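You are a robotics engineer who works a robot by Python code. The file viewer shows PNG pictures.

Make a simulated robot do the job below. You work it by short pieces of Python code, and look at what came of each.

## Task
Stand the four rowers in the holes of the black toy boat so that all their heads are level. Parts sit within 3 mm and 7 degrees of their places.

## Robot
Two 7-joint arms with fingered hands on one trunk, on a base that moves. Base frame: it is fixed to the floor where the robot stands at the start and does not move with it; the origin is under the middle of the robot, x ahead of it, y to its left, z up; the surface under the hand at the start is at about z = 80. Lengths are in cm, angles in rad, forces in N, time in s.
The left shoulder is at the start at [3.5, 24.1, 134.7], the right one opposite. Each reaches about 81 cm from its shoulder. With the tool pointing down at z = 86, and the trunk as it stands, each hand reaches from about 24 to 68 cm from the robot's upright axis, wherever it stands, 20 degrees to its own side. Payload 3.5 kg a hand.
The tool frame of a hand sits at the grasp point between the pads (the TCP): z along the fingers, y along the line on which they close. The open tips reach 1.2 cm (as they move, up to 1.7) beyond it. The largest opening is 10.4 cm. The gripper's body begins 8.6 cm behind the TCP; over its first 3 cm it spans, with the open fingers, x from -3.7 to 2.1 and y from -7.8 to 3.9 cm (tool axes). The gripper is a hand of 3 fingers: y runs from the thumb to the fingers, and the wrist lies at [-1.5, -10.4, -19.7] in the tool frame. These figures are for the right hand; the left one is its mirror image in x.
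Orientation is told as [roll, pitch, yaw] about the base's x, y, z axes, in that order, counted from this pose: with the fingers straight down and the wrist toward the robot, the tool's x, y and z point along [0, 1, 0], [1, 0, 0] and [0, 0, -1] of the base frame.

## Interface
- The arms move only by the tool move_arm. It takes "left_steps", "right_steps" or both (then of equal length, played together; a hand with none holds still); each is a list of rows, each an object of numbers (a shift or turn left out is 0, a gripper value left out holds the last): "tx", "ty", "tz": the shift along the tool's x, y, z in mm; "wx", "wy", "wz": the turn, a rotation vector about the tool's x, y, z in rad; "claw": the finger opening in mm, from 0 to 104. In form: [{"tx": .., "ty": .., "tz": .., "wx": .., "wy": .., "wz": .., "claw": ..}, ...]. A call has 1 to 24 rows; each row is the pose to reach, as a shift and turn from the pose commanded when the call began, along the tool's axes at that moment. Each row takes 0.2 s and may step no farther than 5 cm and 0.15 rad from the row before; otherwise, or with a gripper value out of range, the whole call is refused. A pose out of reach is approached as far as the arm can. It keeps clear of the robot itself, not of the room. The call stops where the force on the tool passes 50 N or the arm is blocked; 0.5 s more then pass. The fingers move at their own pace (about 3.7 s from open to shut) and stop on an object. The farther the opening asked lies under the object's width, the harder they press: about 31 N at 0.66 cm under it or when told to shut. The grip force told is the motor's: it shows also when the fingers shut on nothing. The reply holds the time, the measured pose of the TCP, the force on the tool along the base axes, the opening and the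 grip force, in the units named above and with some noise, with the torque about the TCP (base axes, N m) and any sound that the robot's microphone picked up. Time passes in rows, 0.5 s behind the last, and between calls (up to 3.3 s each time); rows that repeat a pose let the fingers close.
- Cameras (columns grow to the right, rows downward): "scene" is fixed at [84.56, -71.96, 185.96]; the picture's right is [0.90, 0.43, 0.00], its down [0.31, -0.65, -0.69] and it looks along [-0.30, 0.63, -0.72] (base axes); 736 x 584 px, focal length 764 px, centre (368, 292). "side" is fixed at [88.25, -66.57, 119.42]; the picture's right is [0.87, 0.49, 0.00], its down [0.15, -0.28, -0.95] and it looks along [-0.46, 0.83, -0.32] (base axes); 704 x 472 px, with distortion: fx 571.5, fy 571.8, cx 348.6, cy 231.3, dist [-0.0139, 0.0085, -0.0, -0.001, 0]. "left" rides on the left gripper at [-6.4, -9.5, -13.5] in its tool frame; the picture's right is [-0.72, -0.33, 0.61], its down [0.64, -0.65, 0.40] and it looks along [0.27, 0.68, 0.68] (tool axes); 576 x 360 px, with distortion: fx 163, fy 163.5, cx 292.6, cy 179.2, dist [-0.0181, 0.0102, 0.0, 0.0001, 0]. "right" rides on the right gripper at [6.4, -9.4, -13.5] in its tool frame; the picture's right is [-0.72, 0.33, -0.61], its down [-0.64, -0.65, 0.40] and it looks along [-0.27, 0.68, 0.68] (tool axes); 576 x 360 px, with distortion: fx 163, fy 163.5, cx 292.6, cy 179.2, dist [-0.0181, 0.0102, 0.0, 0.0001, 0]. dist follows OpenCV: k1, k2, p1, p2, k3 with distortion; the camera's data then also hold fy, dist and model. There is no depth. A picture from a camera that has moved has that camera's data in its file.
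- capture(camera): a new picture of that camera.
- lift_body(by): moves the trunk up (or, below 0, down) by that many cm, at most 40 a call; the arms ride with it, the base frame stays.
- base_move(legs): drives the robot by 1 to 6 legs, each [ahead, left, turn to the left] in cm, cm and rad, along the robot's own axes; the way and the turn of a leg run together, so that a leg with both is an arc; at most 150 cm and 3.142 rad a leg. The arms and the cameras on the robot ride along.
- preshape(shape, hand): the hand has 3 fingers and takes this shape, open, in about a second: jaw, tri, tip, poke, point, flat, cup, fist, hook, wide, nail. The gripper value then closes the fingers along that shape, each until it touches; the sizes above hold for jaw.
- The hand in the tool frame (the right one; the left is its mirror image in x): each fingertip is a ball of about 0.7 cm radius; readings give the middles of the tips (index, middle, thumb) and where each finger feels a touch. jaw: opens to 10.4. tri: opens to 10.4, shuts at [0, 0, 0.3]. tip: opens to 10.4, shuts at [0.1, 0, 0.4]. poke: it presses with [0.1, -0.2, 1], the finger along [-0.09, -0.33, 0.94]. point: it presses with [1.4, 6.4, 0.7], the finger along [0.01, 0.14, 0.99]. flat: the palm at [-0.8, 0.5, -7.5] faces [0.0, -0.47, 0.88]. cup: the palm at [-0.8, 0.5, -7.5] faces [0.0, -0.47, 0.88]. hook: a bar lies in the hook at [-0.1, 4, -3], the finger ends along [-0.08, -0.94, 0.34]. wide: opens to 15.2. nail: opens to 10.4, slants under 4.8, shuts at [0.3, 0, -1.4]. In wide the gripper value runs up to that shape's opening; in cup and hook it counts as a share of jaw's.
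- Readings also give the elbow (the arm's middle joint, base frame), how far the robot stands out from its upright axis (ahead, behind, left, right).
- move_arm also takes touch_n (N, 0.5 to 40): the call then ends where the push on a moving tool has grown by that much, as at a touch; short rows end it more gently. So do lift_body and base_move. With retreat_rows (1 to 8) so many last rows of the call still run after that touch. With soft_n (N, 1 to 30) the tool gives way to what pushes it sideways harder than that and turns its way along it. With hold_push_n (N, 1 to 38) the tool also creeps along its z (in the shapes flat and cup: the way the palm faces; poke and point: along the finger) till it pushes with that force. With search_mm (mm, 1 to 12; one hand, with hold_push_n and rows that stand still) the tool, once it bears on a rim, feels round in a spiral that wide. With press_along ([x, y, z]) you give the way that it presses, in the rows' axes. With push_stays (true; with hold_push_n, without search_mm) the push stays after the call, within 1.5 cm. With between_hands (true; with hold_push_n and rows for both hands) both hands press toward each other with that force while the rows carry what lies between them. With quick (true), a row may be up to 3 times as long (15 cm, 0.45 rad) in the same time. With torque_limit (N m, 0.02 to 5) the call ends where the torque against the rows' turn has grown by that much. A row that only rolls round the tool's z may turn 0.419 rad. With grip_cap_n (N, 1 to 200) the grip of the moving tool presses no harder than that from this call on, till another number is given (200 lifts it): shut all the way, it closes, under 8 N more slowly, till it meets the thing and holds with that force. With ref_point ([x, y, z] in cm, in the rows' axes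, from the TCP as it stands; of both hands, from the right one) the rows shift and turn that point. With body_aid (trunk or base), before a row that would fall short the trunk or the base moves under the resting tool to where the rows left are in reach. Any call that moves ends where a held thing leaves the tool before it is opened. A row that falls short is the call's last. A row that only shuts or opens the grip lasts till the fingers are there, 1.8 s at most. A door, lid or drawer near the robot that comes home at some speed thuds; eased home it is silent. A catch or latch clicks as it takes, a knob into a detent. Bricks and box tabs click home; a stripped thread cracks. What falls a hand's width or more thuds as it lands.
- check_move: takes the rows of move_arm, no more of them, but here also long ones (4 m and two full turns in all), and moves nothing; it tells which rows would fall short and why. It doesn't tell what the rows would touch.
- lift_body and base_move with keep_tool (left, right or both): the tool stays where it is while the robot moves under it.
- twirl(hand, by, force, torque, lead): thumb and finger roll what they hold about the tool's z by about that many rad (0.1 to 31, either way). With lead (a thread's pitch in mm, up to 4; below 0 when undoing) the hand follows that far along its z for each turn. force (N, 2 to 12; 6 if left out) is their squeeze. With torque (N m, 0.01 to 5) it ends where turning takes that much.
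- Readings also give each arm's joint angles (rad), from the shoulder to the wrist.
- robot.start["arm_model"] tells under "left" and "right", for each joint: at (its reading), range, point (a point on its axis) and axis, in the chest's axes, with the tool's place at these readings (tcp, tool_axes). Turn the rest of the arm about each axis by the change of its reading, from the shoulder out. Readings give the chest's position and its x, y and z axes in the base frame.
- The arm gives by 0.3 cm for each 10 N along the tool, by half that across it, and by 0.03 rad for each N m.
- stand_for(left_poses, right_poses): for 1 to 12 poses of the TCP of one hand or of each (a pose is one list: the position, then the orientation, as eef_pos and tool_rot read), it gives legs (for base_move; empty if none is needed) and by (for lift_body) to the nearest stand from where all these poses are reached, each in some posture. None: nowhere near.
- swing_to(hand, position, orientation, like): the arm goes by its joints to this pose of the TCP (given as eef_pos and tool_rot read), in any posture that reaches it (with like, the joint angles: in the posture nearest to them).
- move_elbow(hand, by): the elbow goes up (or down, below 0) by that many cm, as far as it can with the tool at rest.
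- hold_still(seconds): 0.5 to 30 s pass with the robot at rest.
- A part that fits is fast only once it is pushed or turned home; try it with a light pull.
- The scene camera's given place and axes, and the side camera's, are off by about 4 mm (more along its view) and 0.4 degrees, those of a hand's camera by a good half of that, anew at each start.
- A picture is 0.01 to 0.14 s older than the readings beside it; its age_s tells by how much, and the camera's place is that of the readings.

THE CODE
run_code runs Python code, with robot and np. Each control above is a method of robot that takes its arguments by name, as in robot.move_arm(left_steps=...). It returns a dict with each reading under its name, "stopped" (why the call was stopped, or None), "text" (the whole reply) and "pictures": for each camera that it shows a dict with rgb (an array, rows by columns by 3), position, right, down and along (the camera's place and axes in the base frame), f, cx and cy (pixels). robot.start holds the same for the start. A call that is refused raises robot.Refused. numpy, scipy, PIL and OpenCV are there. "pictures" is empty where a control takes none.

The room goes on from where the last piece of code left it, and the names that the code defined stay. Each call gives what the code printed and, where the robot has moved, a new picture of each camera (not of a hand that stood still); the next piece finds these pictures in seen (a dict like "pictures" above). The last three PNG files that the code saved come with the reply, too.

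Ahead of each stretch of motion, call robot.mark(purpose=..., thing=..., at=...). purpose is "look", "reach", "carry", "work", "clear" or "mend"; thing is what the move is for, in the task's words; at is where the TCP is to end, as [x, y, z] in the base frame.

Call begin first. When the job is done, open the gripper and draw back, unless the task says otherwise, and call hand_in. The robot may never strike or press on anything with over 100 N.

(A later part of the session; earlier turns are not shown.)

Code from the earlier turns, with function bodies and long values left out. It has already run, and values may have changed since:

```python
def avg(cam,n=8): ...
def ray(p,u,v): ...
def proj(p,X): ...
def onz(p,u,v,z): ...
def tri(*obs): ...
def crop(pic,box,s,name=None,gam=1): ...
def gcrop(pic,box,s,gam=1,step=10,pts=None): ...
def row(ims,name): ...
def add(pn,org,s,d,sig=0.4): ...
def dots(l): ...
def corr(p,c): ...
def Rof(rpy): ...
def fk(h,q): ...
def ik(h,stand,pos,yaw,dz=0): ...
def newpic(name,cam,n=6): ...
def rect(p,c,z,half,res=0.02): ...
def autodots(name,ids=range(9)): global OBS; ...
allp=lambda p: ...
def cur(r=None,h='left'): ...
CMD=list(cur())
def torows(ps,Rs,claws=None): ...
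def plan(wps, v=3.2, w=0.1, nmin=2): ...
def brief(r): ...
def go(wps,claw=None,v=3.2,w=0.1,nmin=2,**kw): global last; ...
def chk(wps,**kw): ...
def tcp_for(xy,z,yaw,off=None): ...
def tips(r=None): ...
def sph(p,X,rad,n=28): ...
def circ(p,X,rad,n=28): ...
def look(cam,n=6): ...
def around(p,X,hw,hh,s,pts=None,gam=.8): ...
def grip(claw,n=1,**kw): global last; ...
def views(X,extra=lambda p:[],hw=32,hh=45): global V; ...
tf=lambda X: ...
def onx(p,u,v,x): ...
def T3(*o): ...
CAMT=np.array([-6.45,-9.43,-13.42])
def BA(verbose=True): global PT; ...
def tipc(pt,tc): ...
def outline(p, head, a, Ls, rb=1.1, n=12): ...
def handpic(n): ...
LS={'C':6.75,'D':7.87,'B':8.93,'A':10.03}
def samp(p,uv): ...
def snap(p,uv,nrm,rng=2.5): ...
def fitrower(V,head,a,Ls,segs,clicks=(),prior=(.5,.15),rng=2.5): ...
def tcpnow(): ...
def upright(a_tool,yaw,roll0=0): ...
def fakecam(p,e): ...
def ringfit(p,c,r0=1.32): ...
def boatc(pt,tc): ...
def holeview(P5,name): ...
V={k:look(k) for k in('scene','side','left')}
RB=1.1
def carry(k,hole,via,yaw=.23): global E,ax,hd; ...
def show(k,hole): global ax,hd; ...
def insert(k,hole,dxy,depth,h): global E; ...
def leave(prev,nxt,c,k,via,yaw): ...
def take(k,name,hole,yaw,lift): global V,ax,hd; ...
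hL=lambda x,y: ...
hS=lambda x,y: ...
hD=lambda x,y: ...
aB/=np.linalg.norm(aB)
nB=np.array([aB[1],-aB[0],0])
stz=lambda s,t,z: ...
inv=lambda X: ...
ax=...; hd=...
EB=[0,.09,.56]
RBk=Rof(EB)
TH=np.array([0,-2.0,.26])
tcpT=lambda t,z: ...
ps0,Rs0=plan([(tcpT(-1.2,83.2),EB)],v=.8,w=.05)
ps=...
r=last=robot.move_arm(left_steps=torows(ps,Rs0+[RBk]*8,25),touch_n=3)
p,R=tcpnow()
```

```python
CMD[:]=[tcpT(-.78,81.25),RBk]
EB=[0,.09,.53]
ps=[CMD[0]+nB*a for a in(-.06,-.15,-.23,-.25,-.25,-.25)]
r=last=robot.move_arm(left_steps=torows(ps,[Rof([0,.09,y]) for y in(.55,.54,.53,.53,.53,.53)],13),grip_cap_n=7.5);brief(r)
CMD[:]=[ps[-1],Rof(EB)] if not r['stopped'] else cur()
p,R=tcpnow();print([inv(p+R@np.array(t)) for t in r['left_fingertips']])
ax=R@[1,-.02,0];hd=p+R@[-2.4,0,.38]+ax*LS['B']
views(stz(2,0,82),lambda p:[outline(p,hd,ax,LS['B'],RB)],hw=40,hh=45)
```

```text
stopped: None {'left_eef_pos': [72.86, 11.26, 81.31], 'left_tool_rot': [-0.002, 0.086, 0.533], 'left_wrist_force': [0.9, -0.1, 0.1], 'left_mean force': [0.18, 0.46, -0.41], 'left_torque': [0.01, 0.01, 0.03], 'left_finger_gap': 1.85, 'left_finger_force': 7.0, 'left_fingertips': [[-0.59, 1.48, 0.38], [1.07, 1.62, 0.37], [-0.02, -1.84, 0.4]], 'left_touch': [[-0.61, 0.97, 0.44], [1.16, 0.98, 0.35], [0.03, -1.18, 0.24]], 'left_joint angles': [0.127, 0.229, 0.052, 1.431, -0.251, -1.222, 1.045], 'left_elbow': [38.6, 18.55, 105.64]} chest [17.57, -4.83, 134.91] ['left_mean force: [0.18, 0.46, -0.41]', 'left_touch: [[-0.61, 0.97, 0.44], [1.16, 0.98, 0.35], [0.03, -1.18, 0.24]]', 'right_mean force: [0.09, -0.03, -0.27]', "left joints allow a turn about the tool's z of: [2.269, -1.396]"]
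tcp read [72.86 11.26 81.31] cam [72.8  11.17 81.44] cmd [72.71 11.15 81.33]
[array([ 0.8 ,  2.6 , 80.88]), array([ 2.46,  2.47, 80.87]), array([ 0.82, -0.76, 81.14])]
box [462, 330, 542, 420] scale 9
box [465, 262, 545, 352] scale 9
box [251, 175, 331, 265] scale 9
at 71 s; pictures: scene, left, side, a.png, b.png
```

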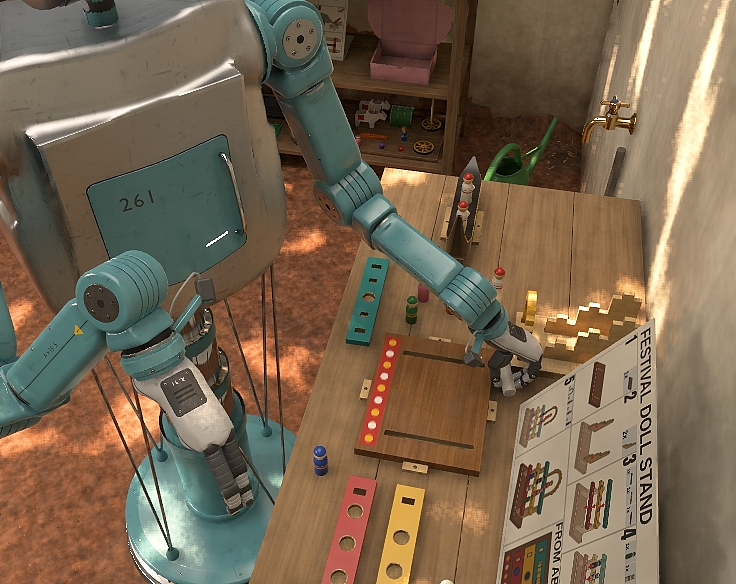

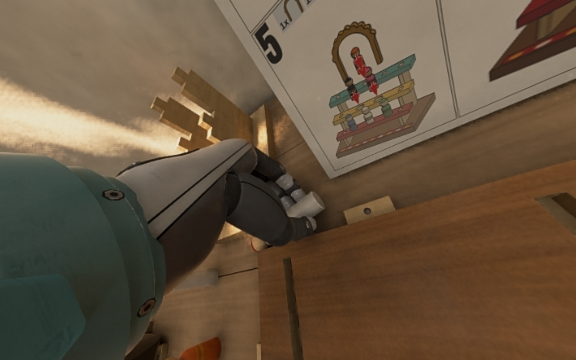

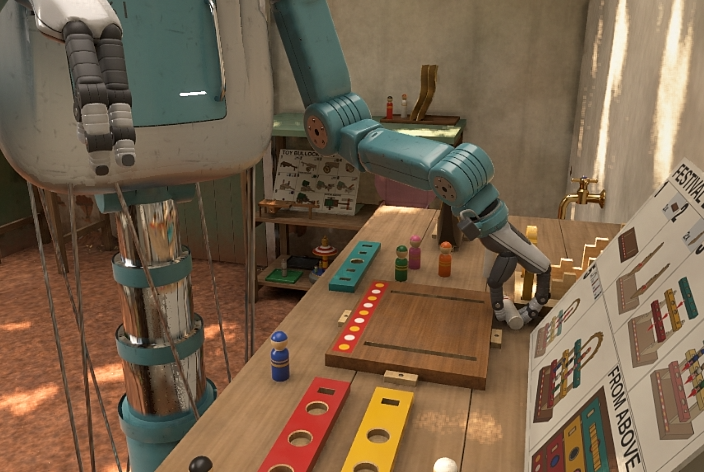

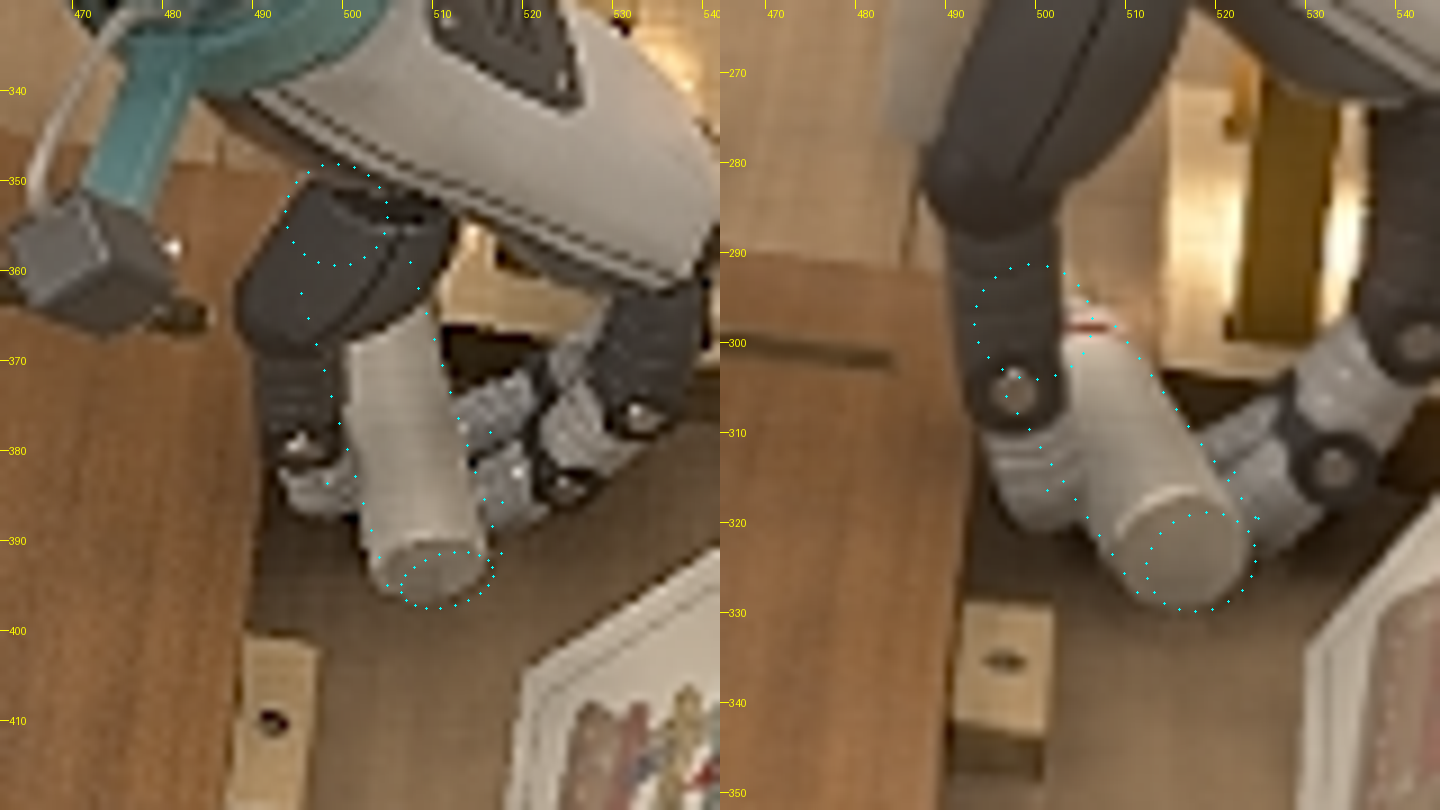

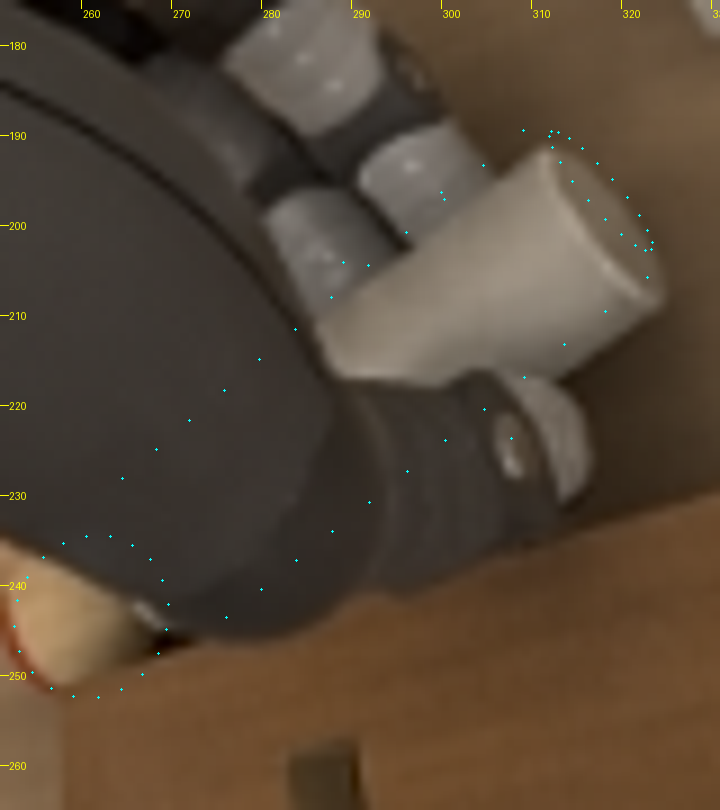

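```python
r=go([(CMD[0]+[0,0,2.8],EB)],v=.6,grip_cap_n=10)
p,R=tcpnow();ax=R@[1,.01,0];hd=p+R@[-2.3,-.2,.35]+ax*LS['B']
views(p+ax*3,lambda p:[outline(p,hd,ax,LS['B'],RB)],hw=45,hh=45)
```

```text
stopped: None {'left_eef_pos': [72.71, 11.31, 84.16], 'left_tool_rot': [-0.002, 0.088, 0.533], 'left_wrist_force': [0.3, -0.1, -0.5], 'left_torque': [-0.01, -0.03, -0.01], 'left_finger_gap': 1.72, 'left_finger_force': 10.6, 'left_fingertips': [[-0.6, 1.39, 0.39], [1.06, 1.53, 0.41], [-0.02, -1.84, 0.4]], 'left_touch': [[-0.63, 0.98, 0.41], [1.11, 0.99, 0.37], [-0.01, -1.18, 0.3]], 'left_joint angles': [0.117, 0.236, 0.066, 1.539, -0.234, -1.316, 1.009], 'left_elbow': [38.73, 19.26, 105.7]} chest [17.57, -4.83, 134.91] ['left_touch: [[-0.63, 0.98, 0.41], [1.11, 0.99, 0.37], [-0.01, -1.18, 0.3]]', "left joints allow a turn about the tool's z of: [2.443, -1.571]"]
tcp read [72.71 11.31 84.16] cam [72.7  11.12 84.21] cmd [72.71 11.15 84.13]
box [461, 312, 551, 402] scale 9
box [463, 243, 553, 333] scale 9
box [234, 180, 324, 270] scale 9
at 73 s; pictures: scene, left, side, a.png, b.png
```

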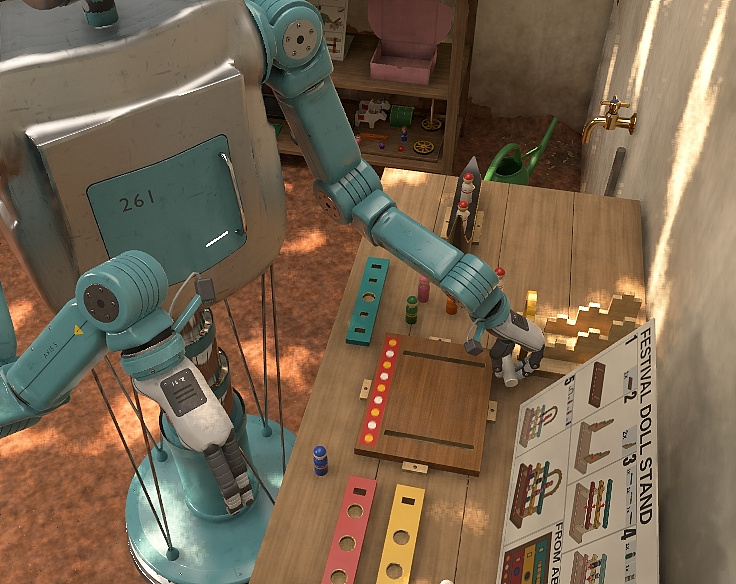

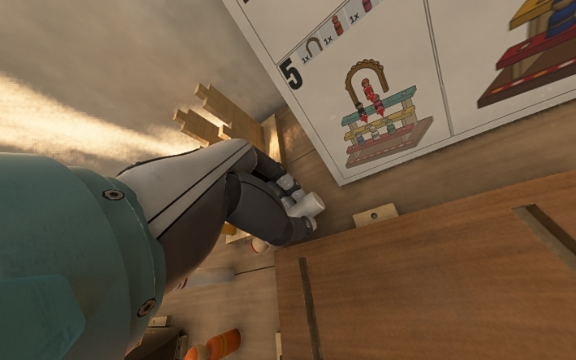

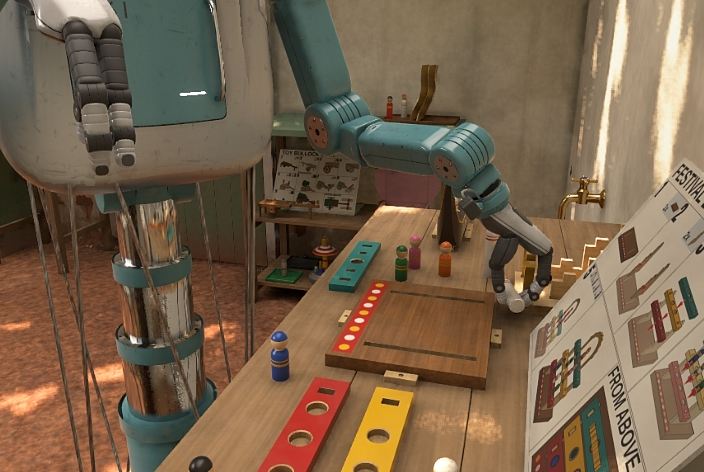

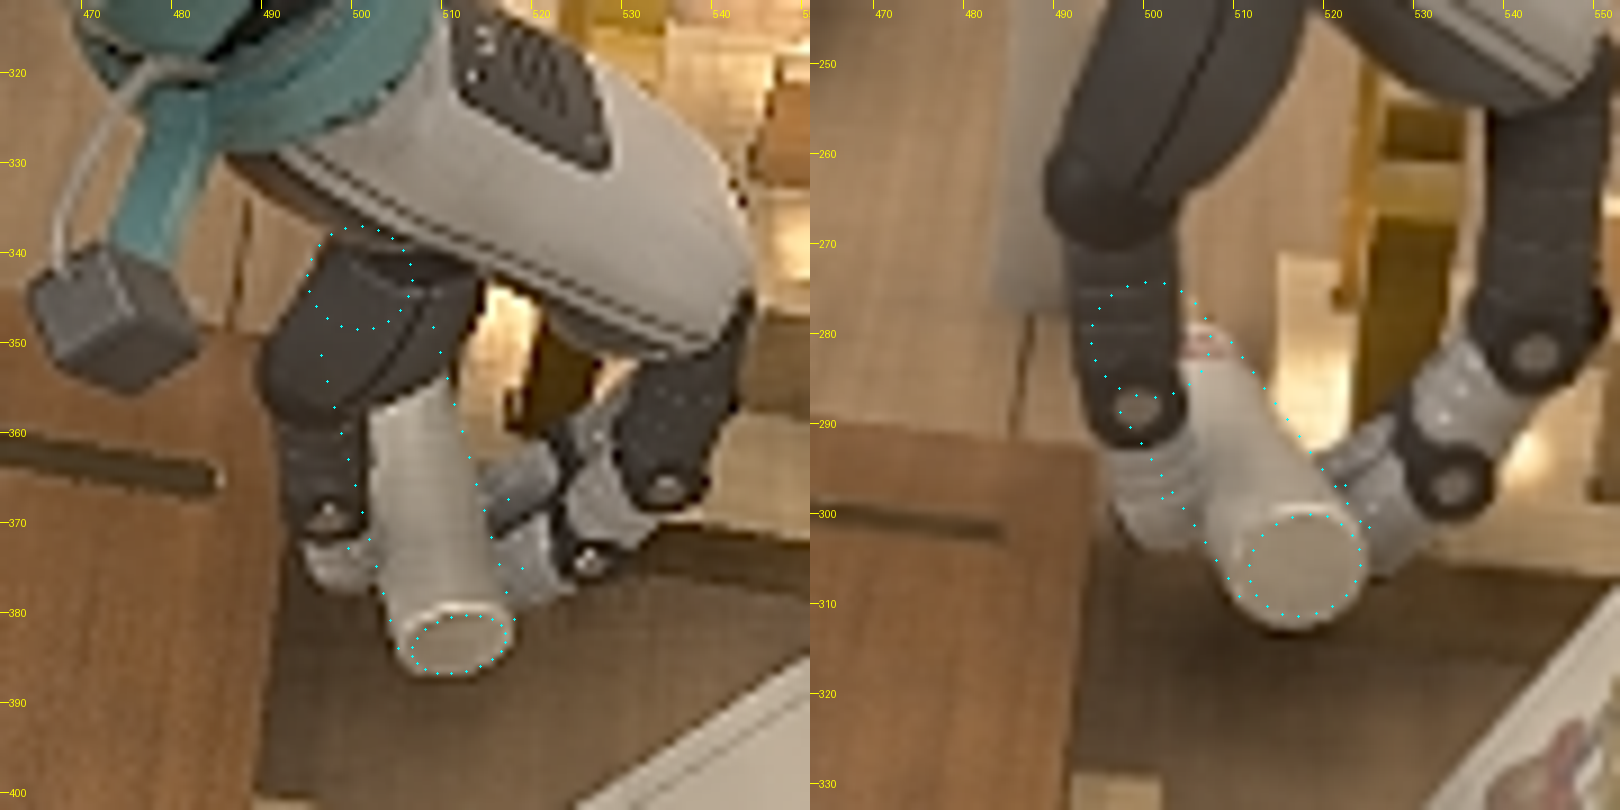

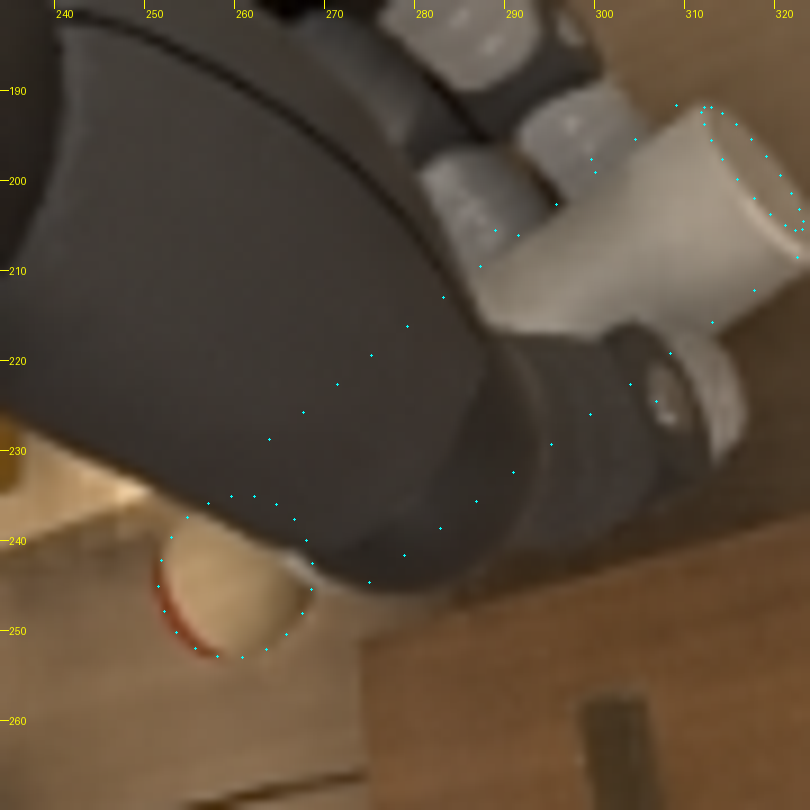

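```python
E0=[0,0,0.]
chk([([67,5,84.8],[0,.04,.3]),([63.5,-1,84],E0),([63.5,2.4,83.35],[-.26,0,0]),([63.5,2.4,88],[0,0,-.1]),([63.5,2.4,90],[.8,0,-.4]),([63.5,2.4,89],[1.31,0,-.6]),([63.5,2.4,87.4],[1.31,0,-.6]),([63.5,2.4,94],[1.2,0,-.6]),([63.5,2.4,94],[0,0,-.2])])
robot.mark(purpose='mend',thing='second-longest rower, which slipped out',at=[63.5,-1,83.2])
r=go([([68,6.5,84.7],[0,.05,.35]),([63.9,-.4,84.4],[0,0,.03]),([63.5,-1,83.8],E0)],v=2,w=.08)
if not r['stopped']:
    r=go([([63.5,-1,83.1],E0)],v=.35,touch_n=2)
p,R=tcpnow();ax=R@[1,.01,0];hd=p+R@[-2.3,-.2,.35]+ax*LS['B']
views(p+ax*3,lambda p:[outline(p,hd,ax,LS['B'],RB)],hw=45,hh=45)
```

```text
24 every row is in reach
left fingertips at the last pose, as now bent (base frame): [[64.8, 1.6, 93.6], [65.3, 3.2, 93.6], [61.8, 2.8, 93.7]]
stopped: None {'left_eef_pos': [63.67, -0.78, 83.88], 'left_tool_rot': [-0.001, -0.001, 0.005], 'left_wrist_force': [-0.3, 0.9, -0.9], 'left_torque': [-0.01, -0.02, -0.01], 'left_finger_gap': 1.74, 'left_finger_force': 10.0, 'left_fingertips': [[-0.6, 1.39, 0.39], [1.06, 1.53, 0.41], [-0.09, -1.67, 0.31]], 'left_touch': [[-0.55, 0.97, 0.39], [1.08, 1.09, 0.37], [0.05, -1.19, 0.18]], 'left_joint angles': [-0.059, 0.209, -0.265, 1.777, -0.312, -1.183, 0.888], 'left_elbow': [33.36, 20.5, 105.09]} chest [17.57, -4.83, 134.89] ['left_touch: [[-0.55, 0.97, 0.39], [1.08, 1.09, 0.37], [0.05, -1.19, 0.18]]', "left joints allow a turn about the tool's z of: [4.014, -0.524]"]
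stopped: None {'left_eef_pos': [63.65, -0.99, 83.19], 'left_tool_rot': [-0.001, -0.001, 0.005], 'left_wrist_force': [-0.1, -0.3, 1.1], 'left_torque': [-0.04, -0.02, 0.03], 'left_finger_gap': 1.74, 'left_finger_force': 9.5, 'left_fingertips': [[-0.6, 1.39, 0.39], [1.06, 1.53, 0.41], [-0.09, -1.67, 0.31]], 'left_touch': [[-0.55, 1.02, 0.37], [1.2, 1.01, 0.38], [-0.04, -1.22, 0.18]], 'left_joint angles': [-0.059, 0.204, -0.267, 1.751, -0.319, -1.161, 0.899], 'left_elbow': [33.17, 20.0, 105.09]} chest [17.56, -4.83, 134.89] ['left_touch: [[-0.55, 1.02, 0.37], [1.2, 1.01, 0.38], [-0.04, -1.22, 0.18]]', "left joints allow a turn about the tool's z of: [4.014, -0.524]"]
tcp read [63.65 -0.99 83.19] cam [63.58 -0.97 83.32] cmd [63.5 -1.  83.1]
box [395, 351, 485, 441] scale 9
box [387, 268, 477, 358] scale 9
box [234, 179, 324, 269] scale 9
at 77 s; pictures: scene, left, side, a.png, b.png
```

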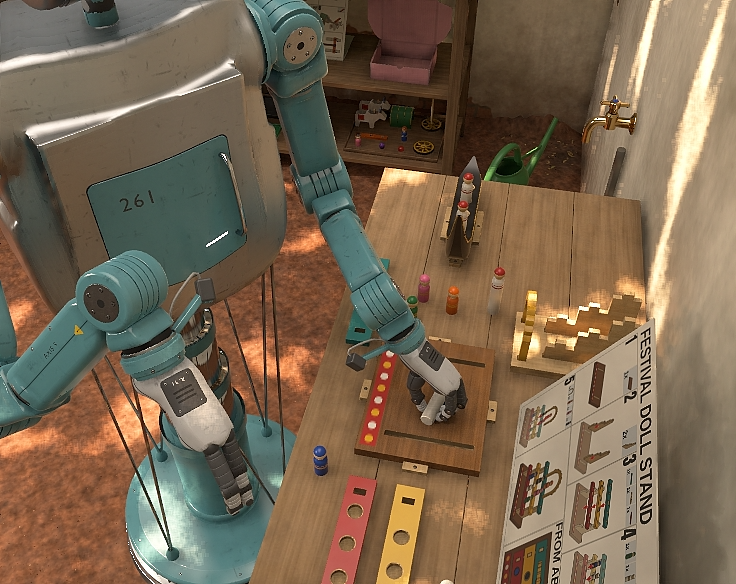

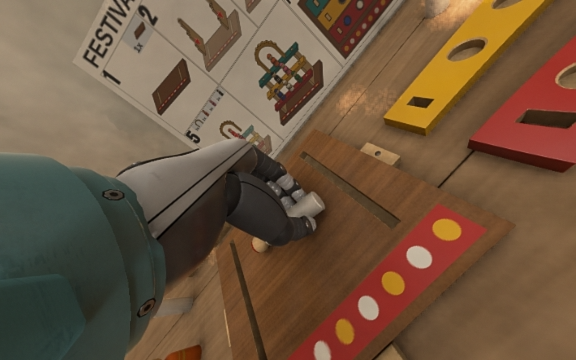

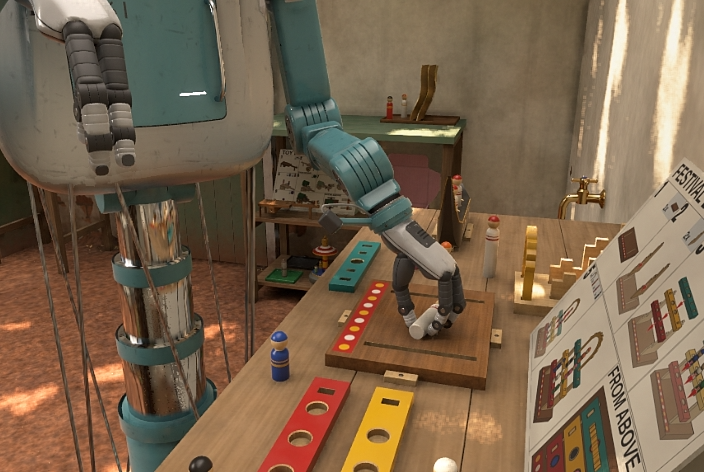

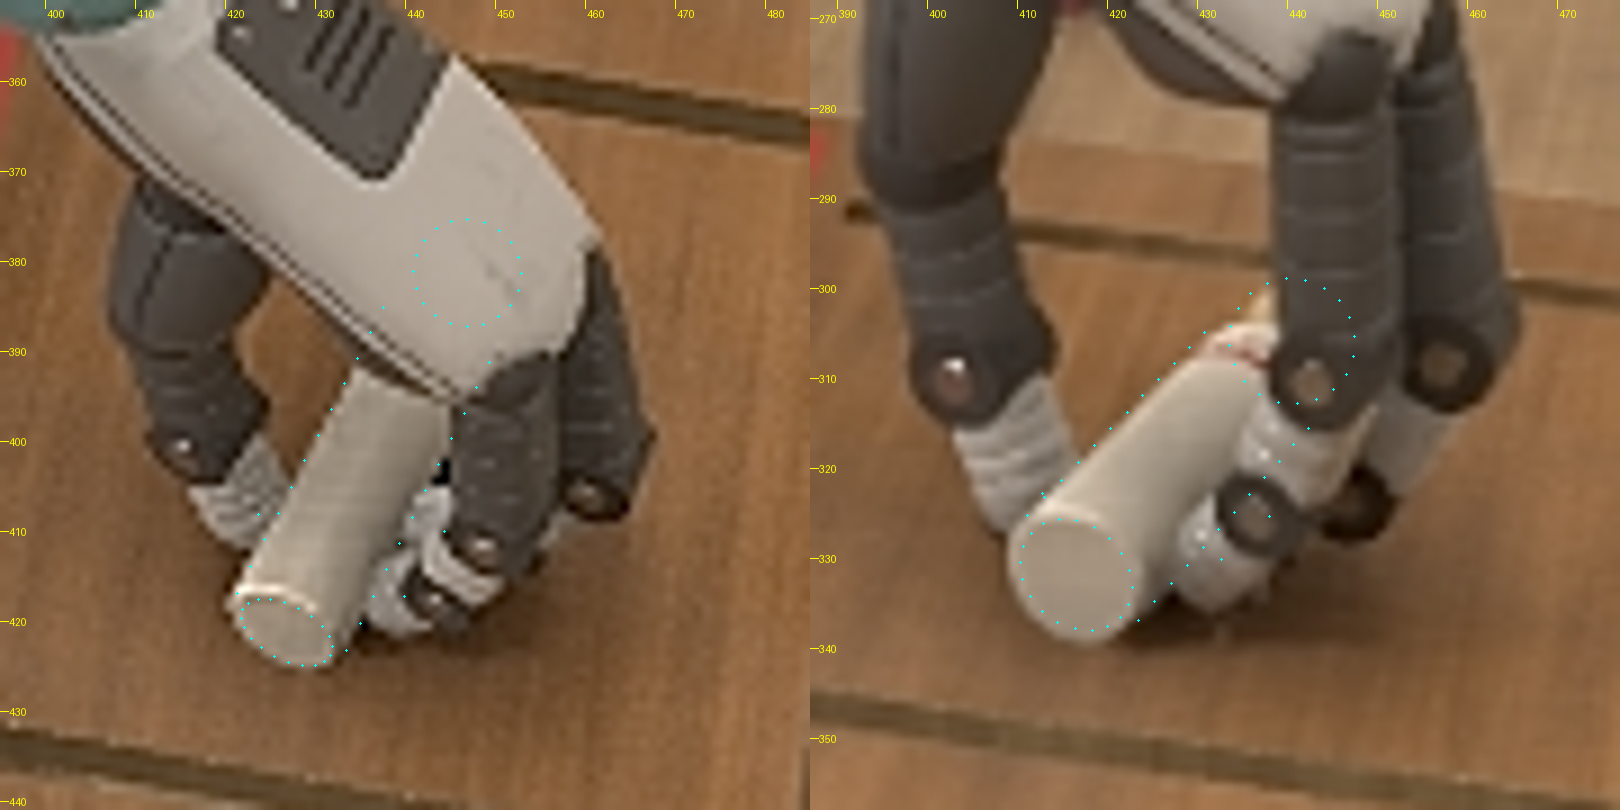

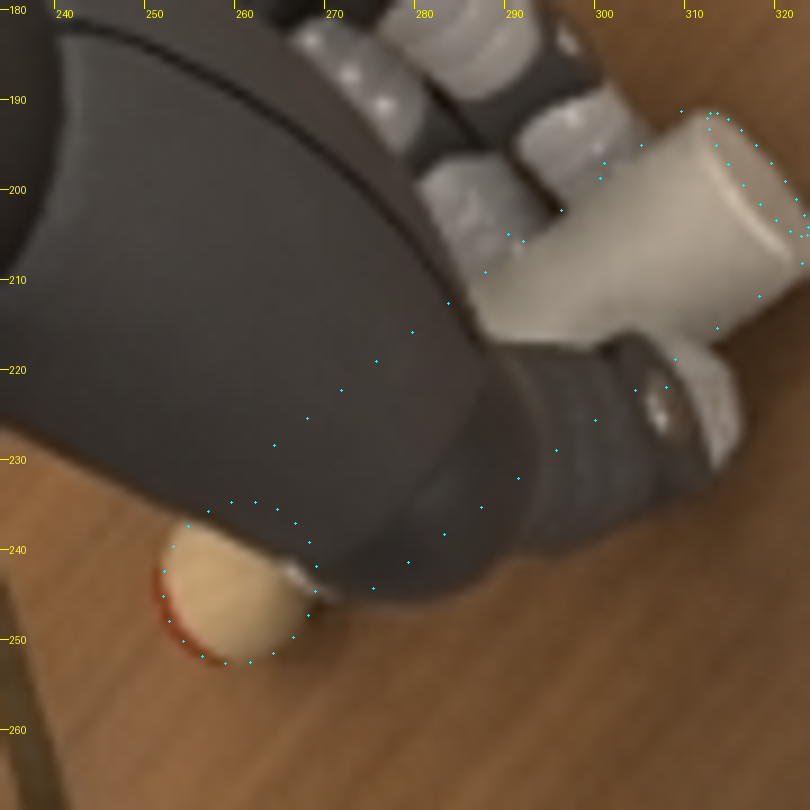

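```python
E1=[-.26,0,0]
ps,Rs=plan([([63.42,.7,83.45],[-.13,0,0]),([63.4,2.35,83.22],E1)],v=1.2,w=.08)
r=last=robot.move_arm(left_steps=[{'claw':30}]+torows(ps,Rs,30),grip_cap_n=7.5);brief(r);CMD[:]=[ps[-1],Rs[-1]]
if not r['stopped']: r=grip(13,n=2)
views(cur()[0],lambda p:[outline(p,hd,ax,LS['B'],RB)],hw=45,hh=45)
```

```text
stopped: None {'left_eef_pos': [63.4, 2.42, 83.33], 'left_tool_rot': [-0.261, 0.002, -0.001], 'left_wrist_force': [-0.3, -0.8, 0.1], 'left_torque': [0.04, 0.01, -0.02], 'left_finger_gap': 2.95, 'left_finger_force': 0.0, 'left_fingertips': [[-0.61, 2.25, 0.4], [1.0, 2.2, 0.43], [-0.01, -2.33, 0.33]], 'left_joint angles': [-0.222, 0.358, -0.143, 1.824, -0.014, -0.876, 0.93], 'left_elbow': [31.48, 26.63, 106.77]} chest [17.61, -4.81, 134.88] ["left joints allow a turn about the tool's z of: [0.873, -0.698]"]
stopped: None {'left_eef_pos': [63.39, 2.45, 83.25], 'left_tool_rot': [-0.261, 0.0, -0.001], 'left_wrist_force': [0.0, -0.2, 1.0], 'left_mean force': [0.18, -0.34, 0.44], 'left_torque': [-0.02, -0.02, 0.0], 'left_finger_gap': 2.08, 'left_finger_force': 7.4, 'left_fingertips': [[-0.65, 1.6, 0.34], [1.15, 1.63, 0.41], [-0.04, -1.62, 0.15]], 'left_touch': [[-0.59, 1.1, 0.34], [1.21, 1.19, 0.52], [0.05, -1.14, 0.4]], 'left_joint angles': [-0.223, 0.358, -0.141, 1.822, -0.014, -0.873, 0.93], 'left_elbow': [31.57, 26.42, 106.54]} chest [17.6, -4.82, 134.88] ['left_mean force: [0.18, -0.34, 0.44]', 'left_touch: [[-0.59, 1.1, 0.34], [1.21, 1.19, 0.52], [0.05, -1.14, 0.4]]', 'right_mean force: [0.0, 0.23, 0.04]', "left joints allow a turn about the tool's z of: [0.873, -0.698]"]
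box [394, 348, 484, 438] scale 9
box [387, 267, 477, 357] scale 9
box [255, 164, 345, 254] scale 9
at 81 s; pictures: scene, left, side, a.png, b.png
```

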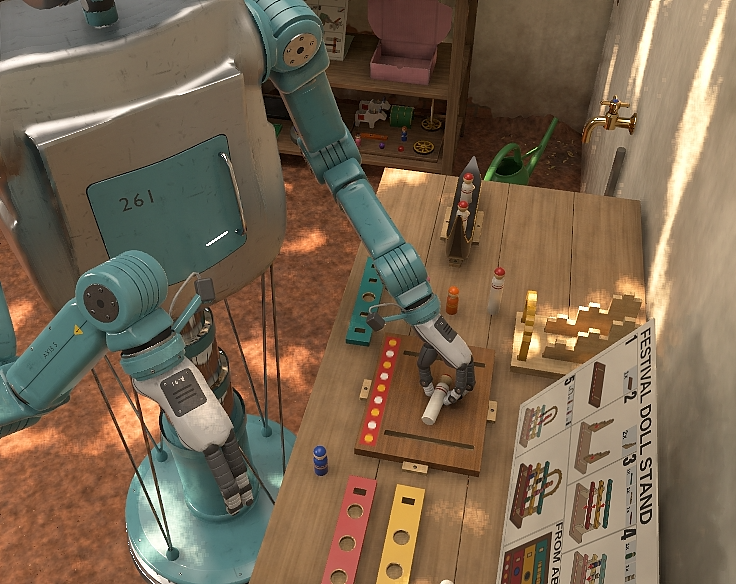

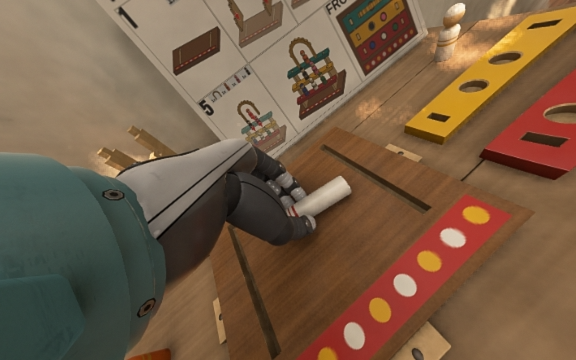

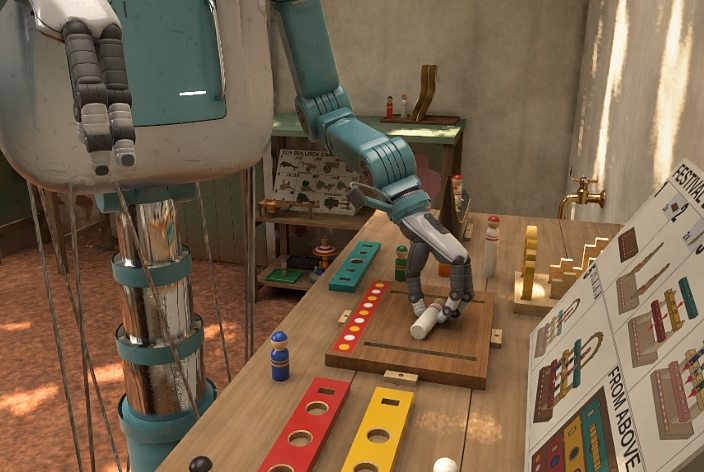

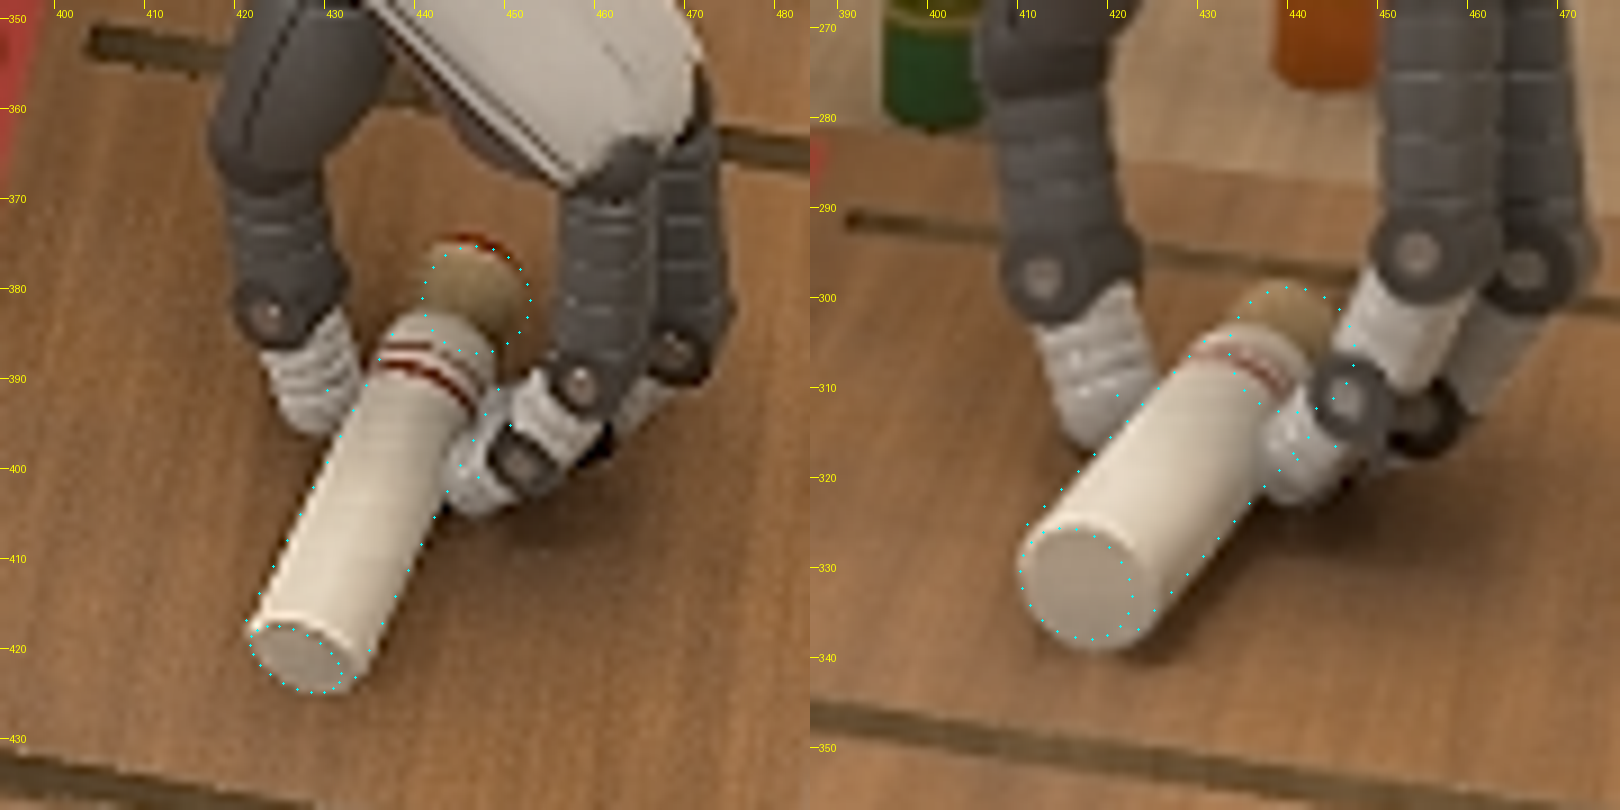

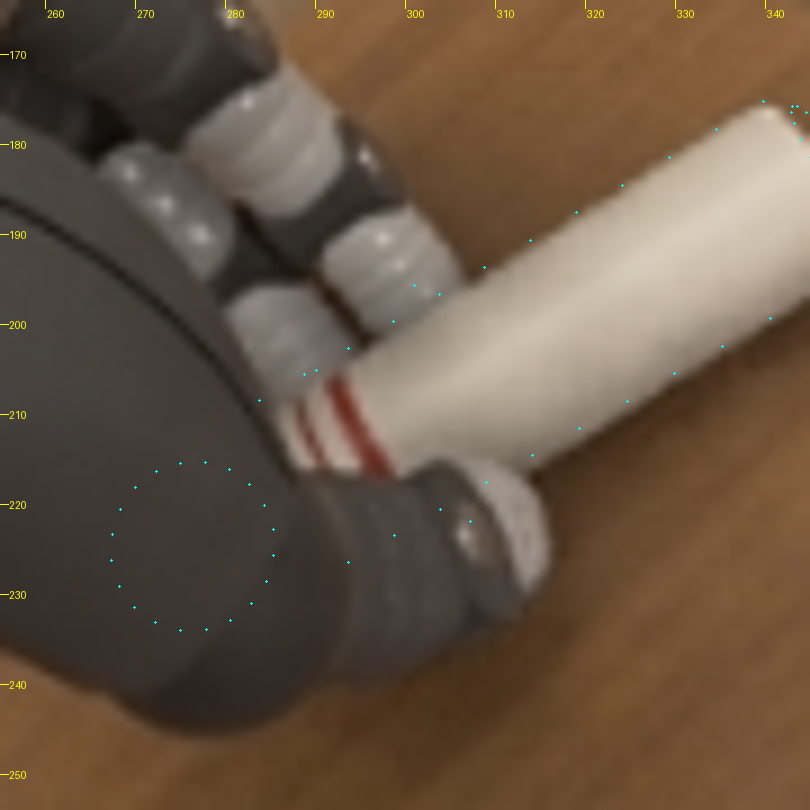

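```python
p,R=tcpnow();IH=((np.array([63.55,-3.25,82.86])-p)@R,np.array([-.025,1,0])@R);print(IH)
E=upright(IH[1],-.55,1.3);print(E)
wps=[(CMD[0]+[0,0,1.0],[-.24,0,0])]
for f,bz in[(.25,84.3),(.5,84.2),(.75,83.7),(1,82.56)]:
    e=np.array(E1)*(1-f)+np.array(E)*f;o=Rof(e)@IH[0];wps.append((np.array([63.4,2.4+.6*f,bz-o[2]]),list(e)))
ps,Rs=plan(wps,v=1.2,w=.11);t=robot.check_move(left_steps=torows(ps,Rs))['text'];print(len(ps),t,'cam',ps[-1]+Rs[-1]@CAMT)
if t.startswith('every'):
    r=go(wps,v=1.2,w=.11)
    p,R=tcpnow();ax=R@IH[1];hd=p+R@IH[0]+ax*LS['B']
    views(hd-ax*4.5,lambda p:[outline(p,hd,ax,LS['B'],RB)],hw=45,hh=50)
```

```text
tcp read [63.39  2.45 83.25] cam [63.35  2.52 83.38] cmd [63.4   2.35 83.22]
(array([-5.42,  0.19,  1.93]), array([ 0.97, -0.03, -0.26]))
[np.float64(1.309796326794841), np.float64(0.025994793618895777), -0.55]
18 every row is in reach
left fingertips at the last pose, as now bent (base frame): [[64.9, 2.4, 87.7], [65.2, 2.8, 89.3], [62.2, 4.1, 88.3]] cam [47.66 -4.51 85.78]
stopped: None {'left_eef_pos': [63.52, 3.16, 88.31], 'left_tool_rot': [1.309, 0.024, -0.551], 'left_wrist_force': [-0.8, 0.2, 0.0], 'left_torque': [-0.01, 0.0, -0.03], 'left_finger_gap': 1.85, 'left_finger_force': 7.3, 'left_fingertips': [[-0.61, 1.59, 0.34], [1.15, 1.63, 0.41], [0.12, -1.69, 0.3]], 'left_touch': [[-0.43, 1.12, 0.45], [0.94, 1.12, 0.3], [0.14, -1.07, 0.43]], 'left_joint angles': [0.178, 0.276, -0.941, 1.419, -1.03, -1.649, 0.452], 'left_elbow': [38.91, 17.99, 105.63]} chest [17.68, -4.85, 134.92] ['left_touch: [[-0.43, 1.12, 0.45], [0.94, 1.12, 0.3], [0.14, -1.07, 0.43]]', "left joints allow a turn about the tool's z of: [2.443, -0.873]"]
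tcp read [63.52  3.16 88.31] cam [63.45  2.97 88.35] cmd [63.4  3.  88.3]
box [400, 326, 490, 426] scale 9
box [393, 235, 483, 335] scale 9
box [266, 155, 356, 255] scale 9
at 85 s; pictures: scene, left, side, a.png, b.png
```

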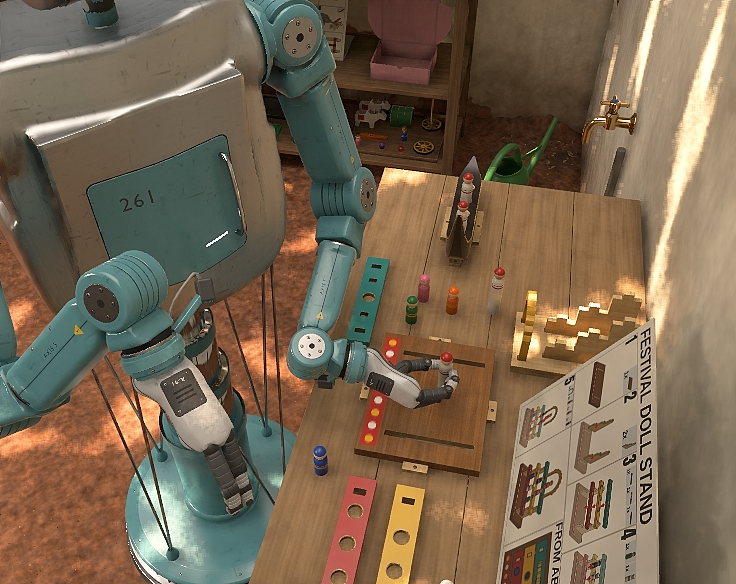

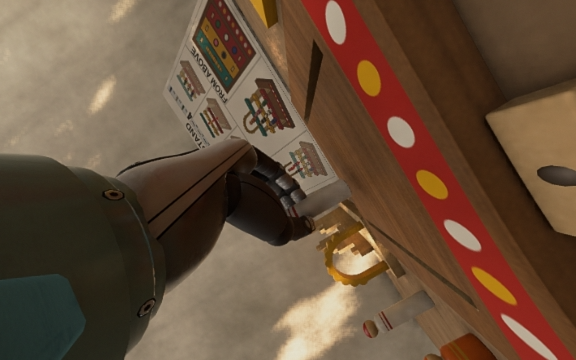

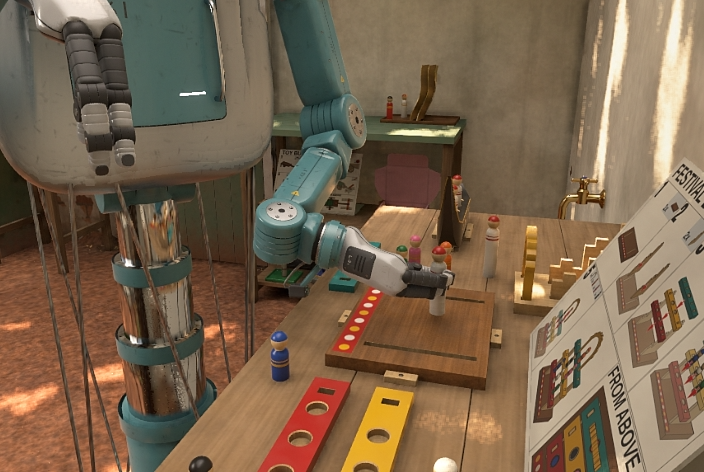

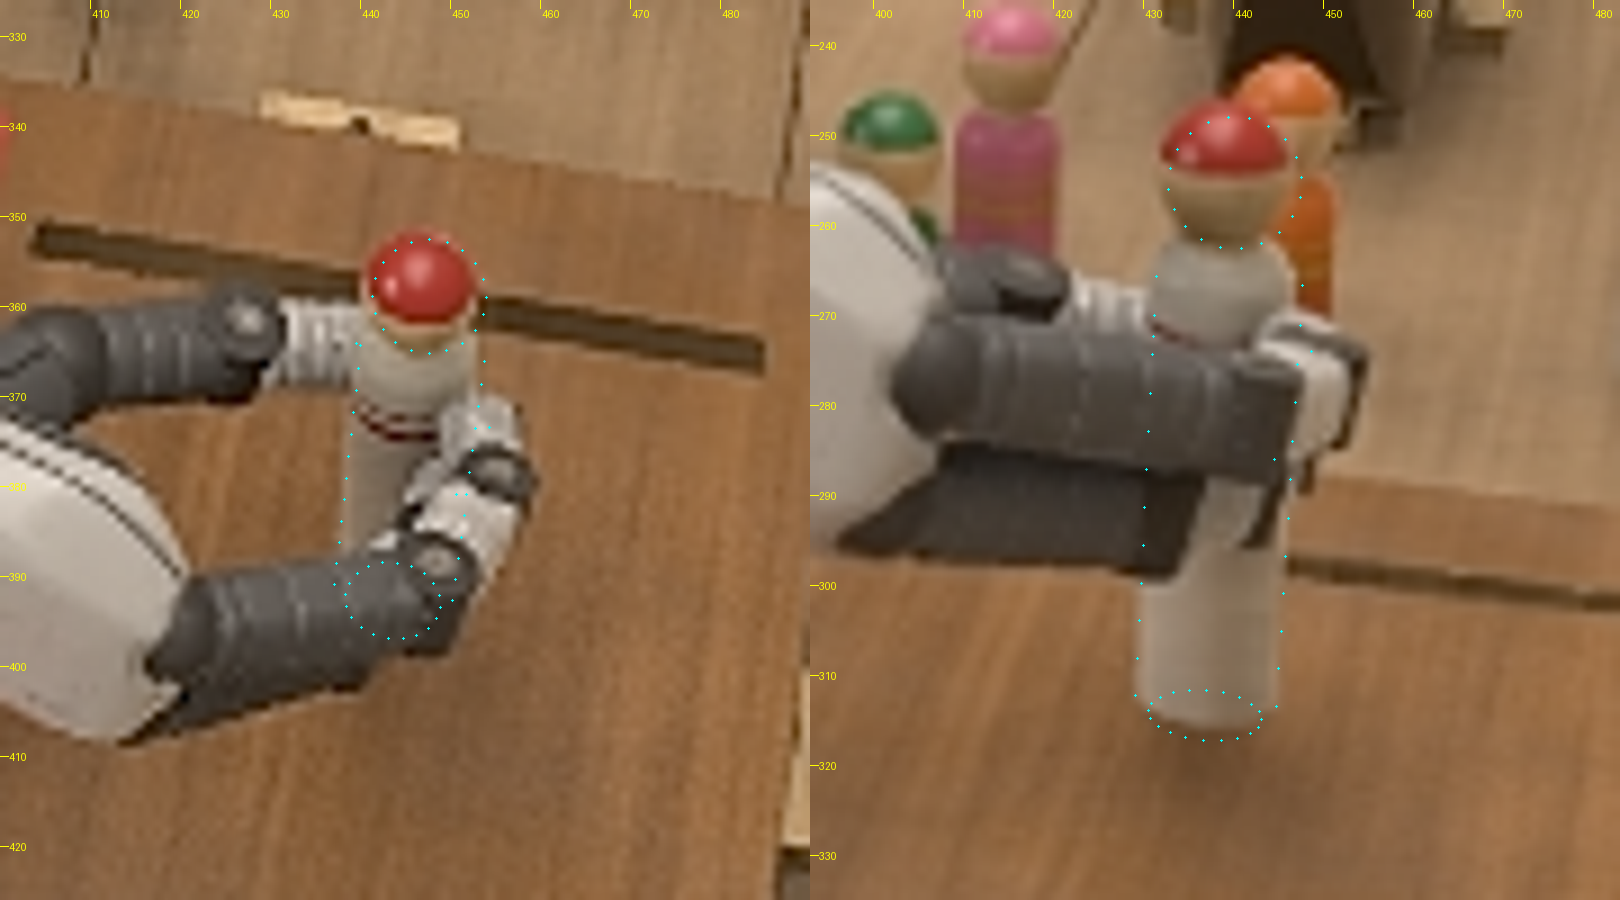

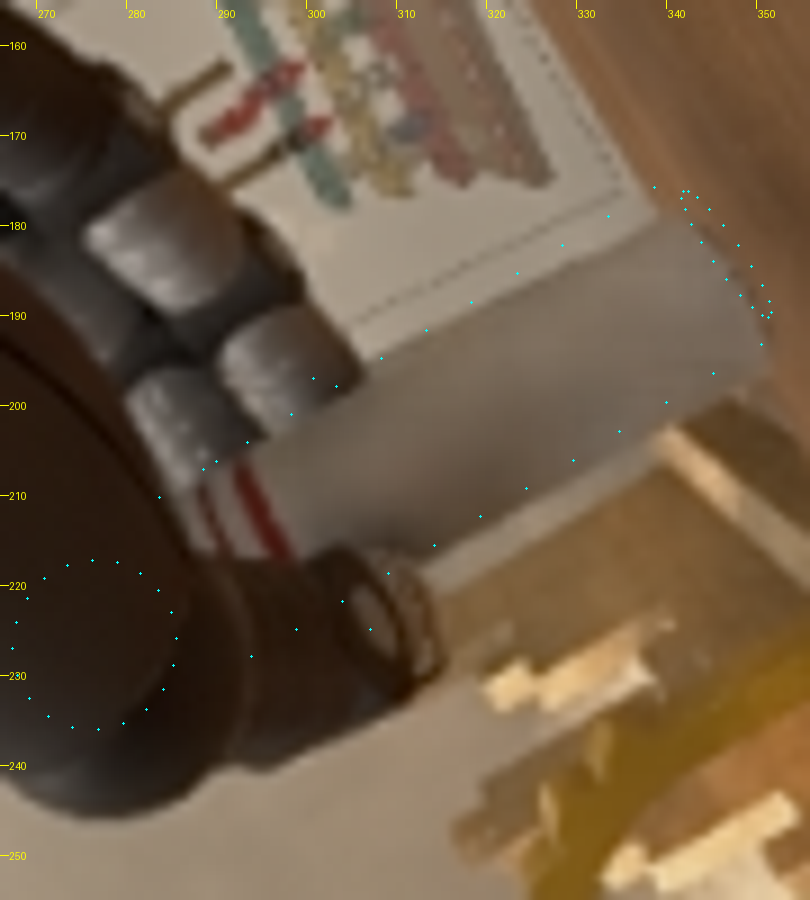

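```python
hd,ax=fitrower(V,hd+[-.05,-.1,.12],[.02,-.055,1],LS['B'],[('scene','L',3,5),('scene','H',-1.5,1.5),('side','L',.3,1.6),('side','R',.3,2.2),('side','H',-1.6,-.2),('side','B',-1,1),('left','L',.4,4.2),('left','R',.4,4.2)],rng=2)
print((hd-ax*LS['B']-p)@R,ax@R)
```

```text
edges 68 rms 0.75 head [63.55  3.31 91.64] axis [-0.014, -0.047, 0.999] base [63.67  3.72 82.72]
box [419, 335, 471, 411] scale 9
box [411, 243, 463, 319] scale 9
box [281, 171, 333, 247] scale 9
[-5.25 -0.05  2.1 ] [ 0.95 -0.01 -0.3 ]
at 85 s; pictures: a.png
```

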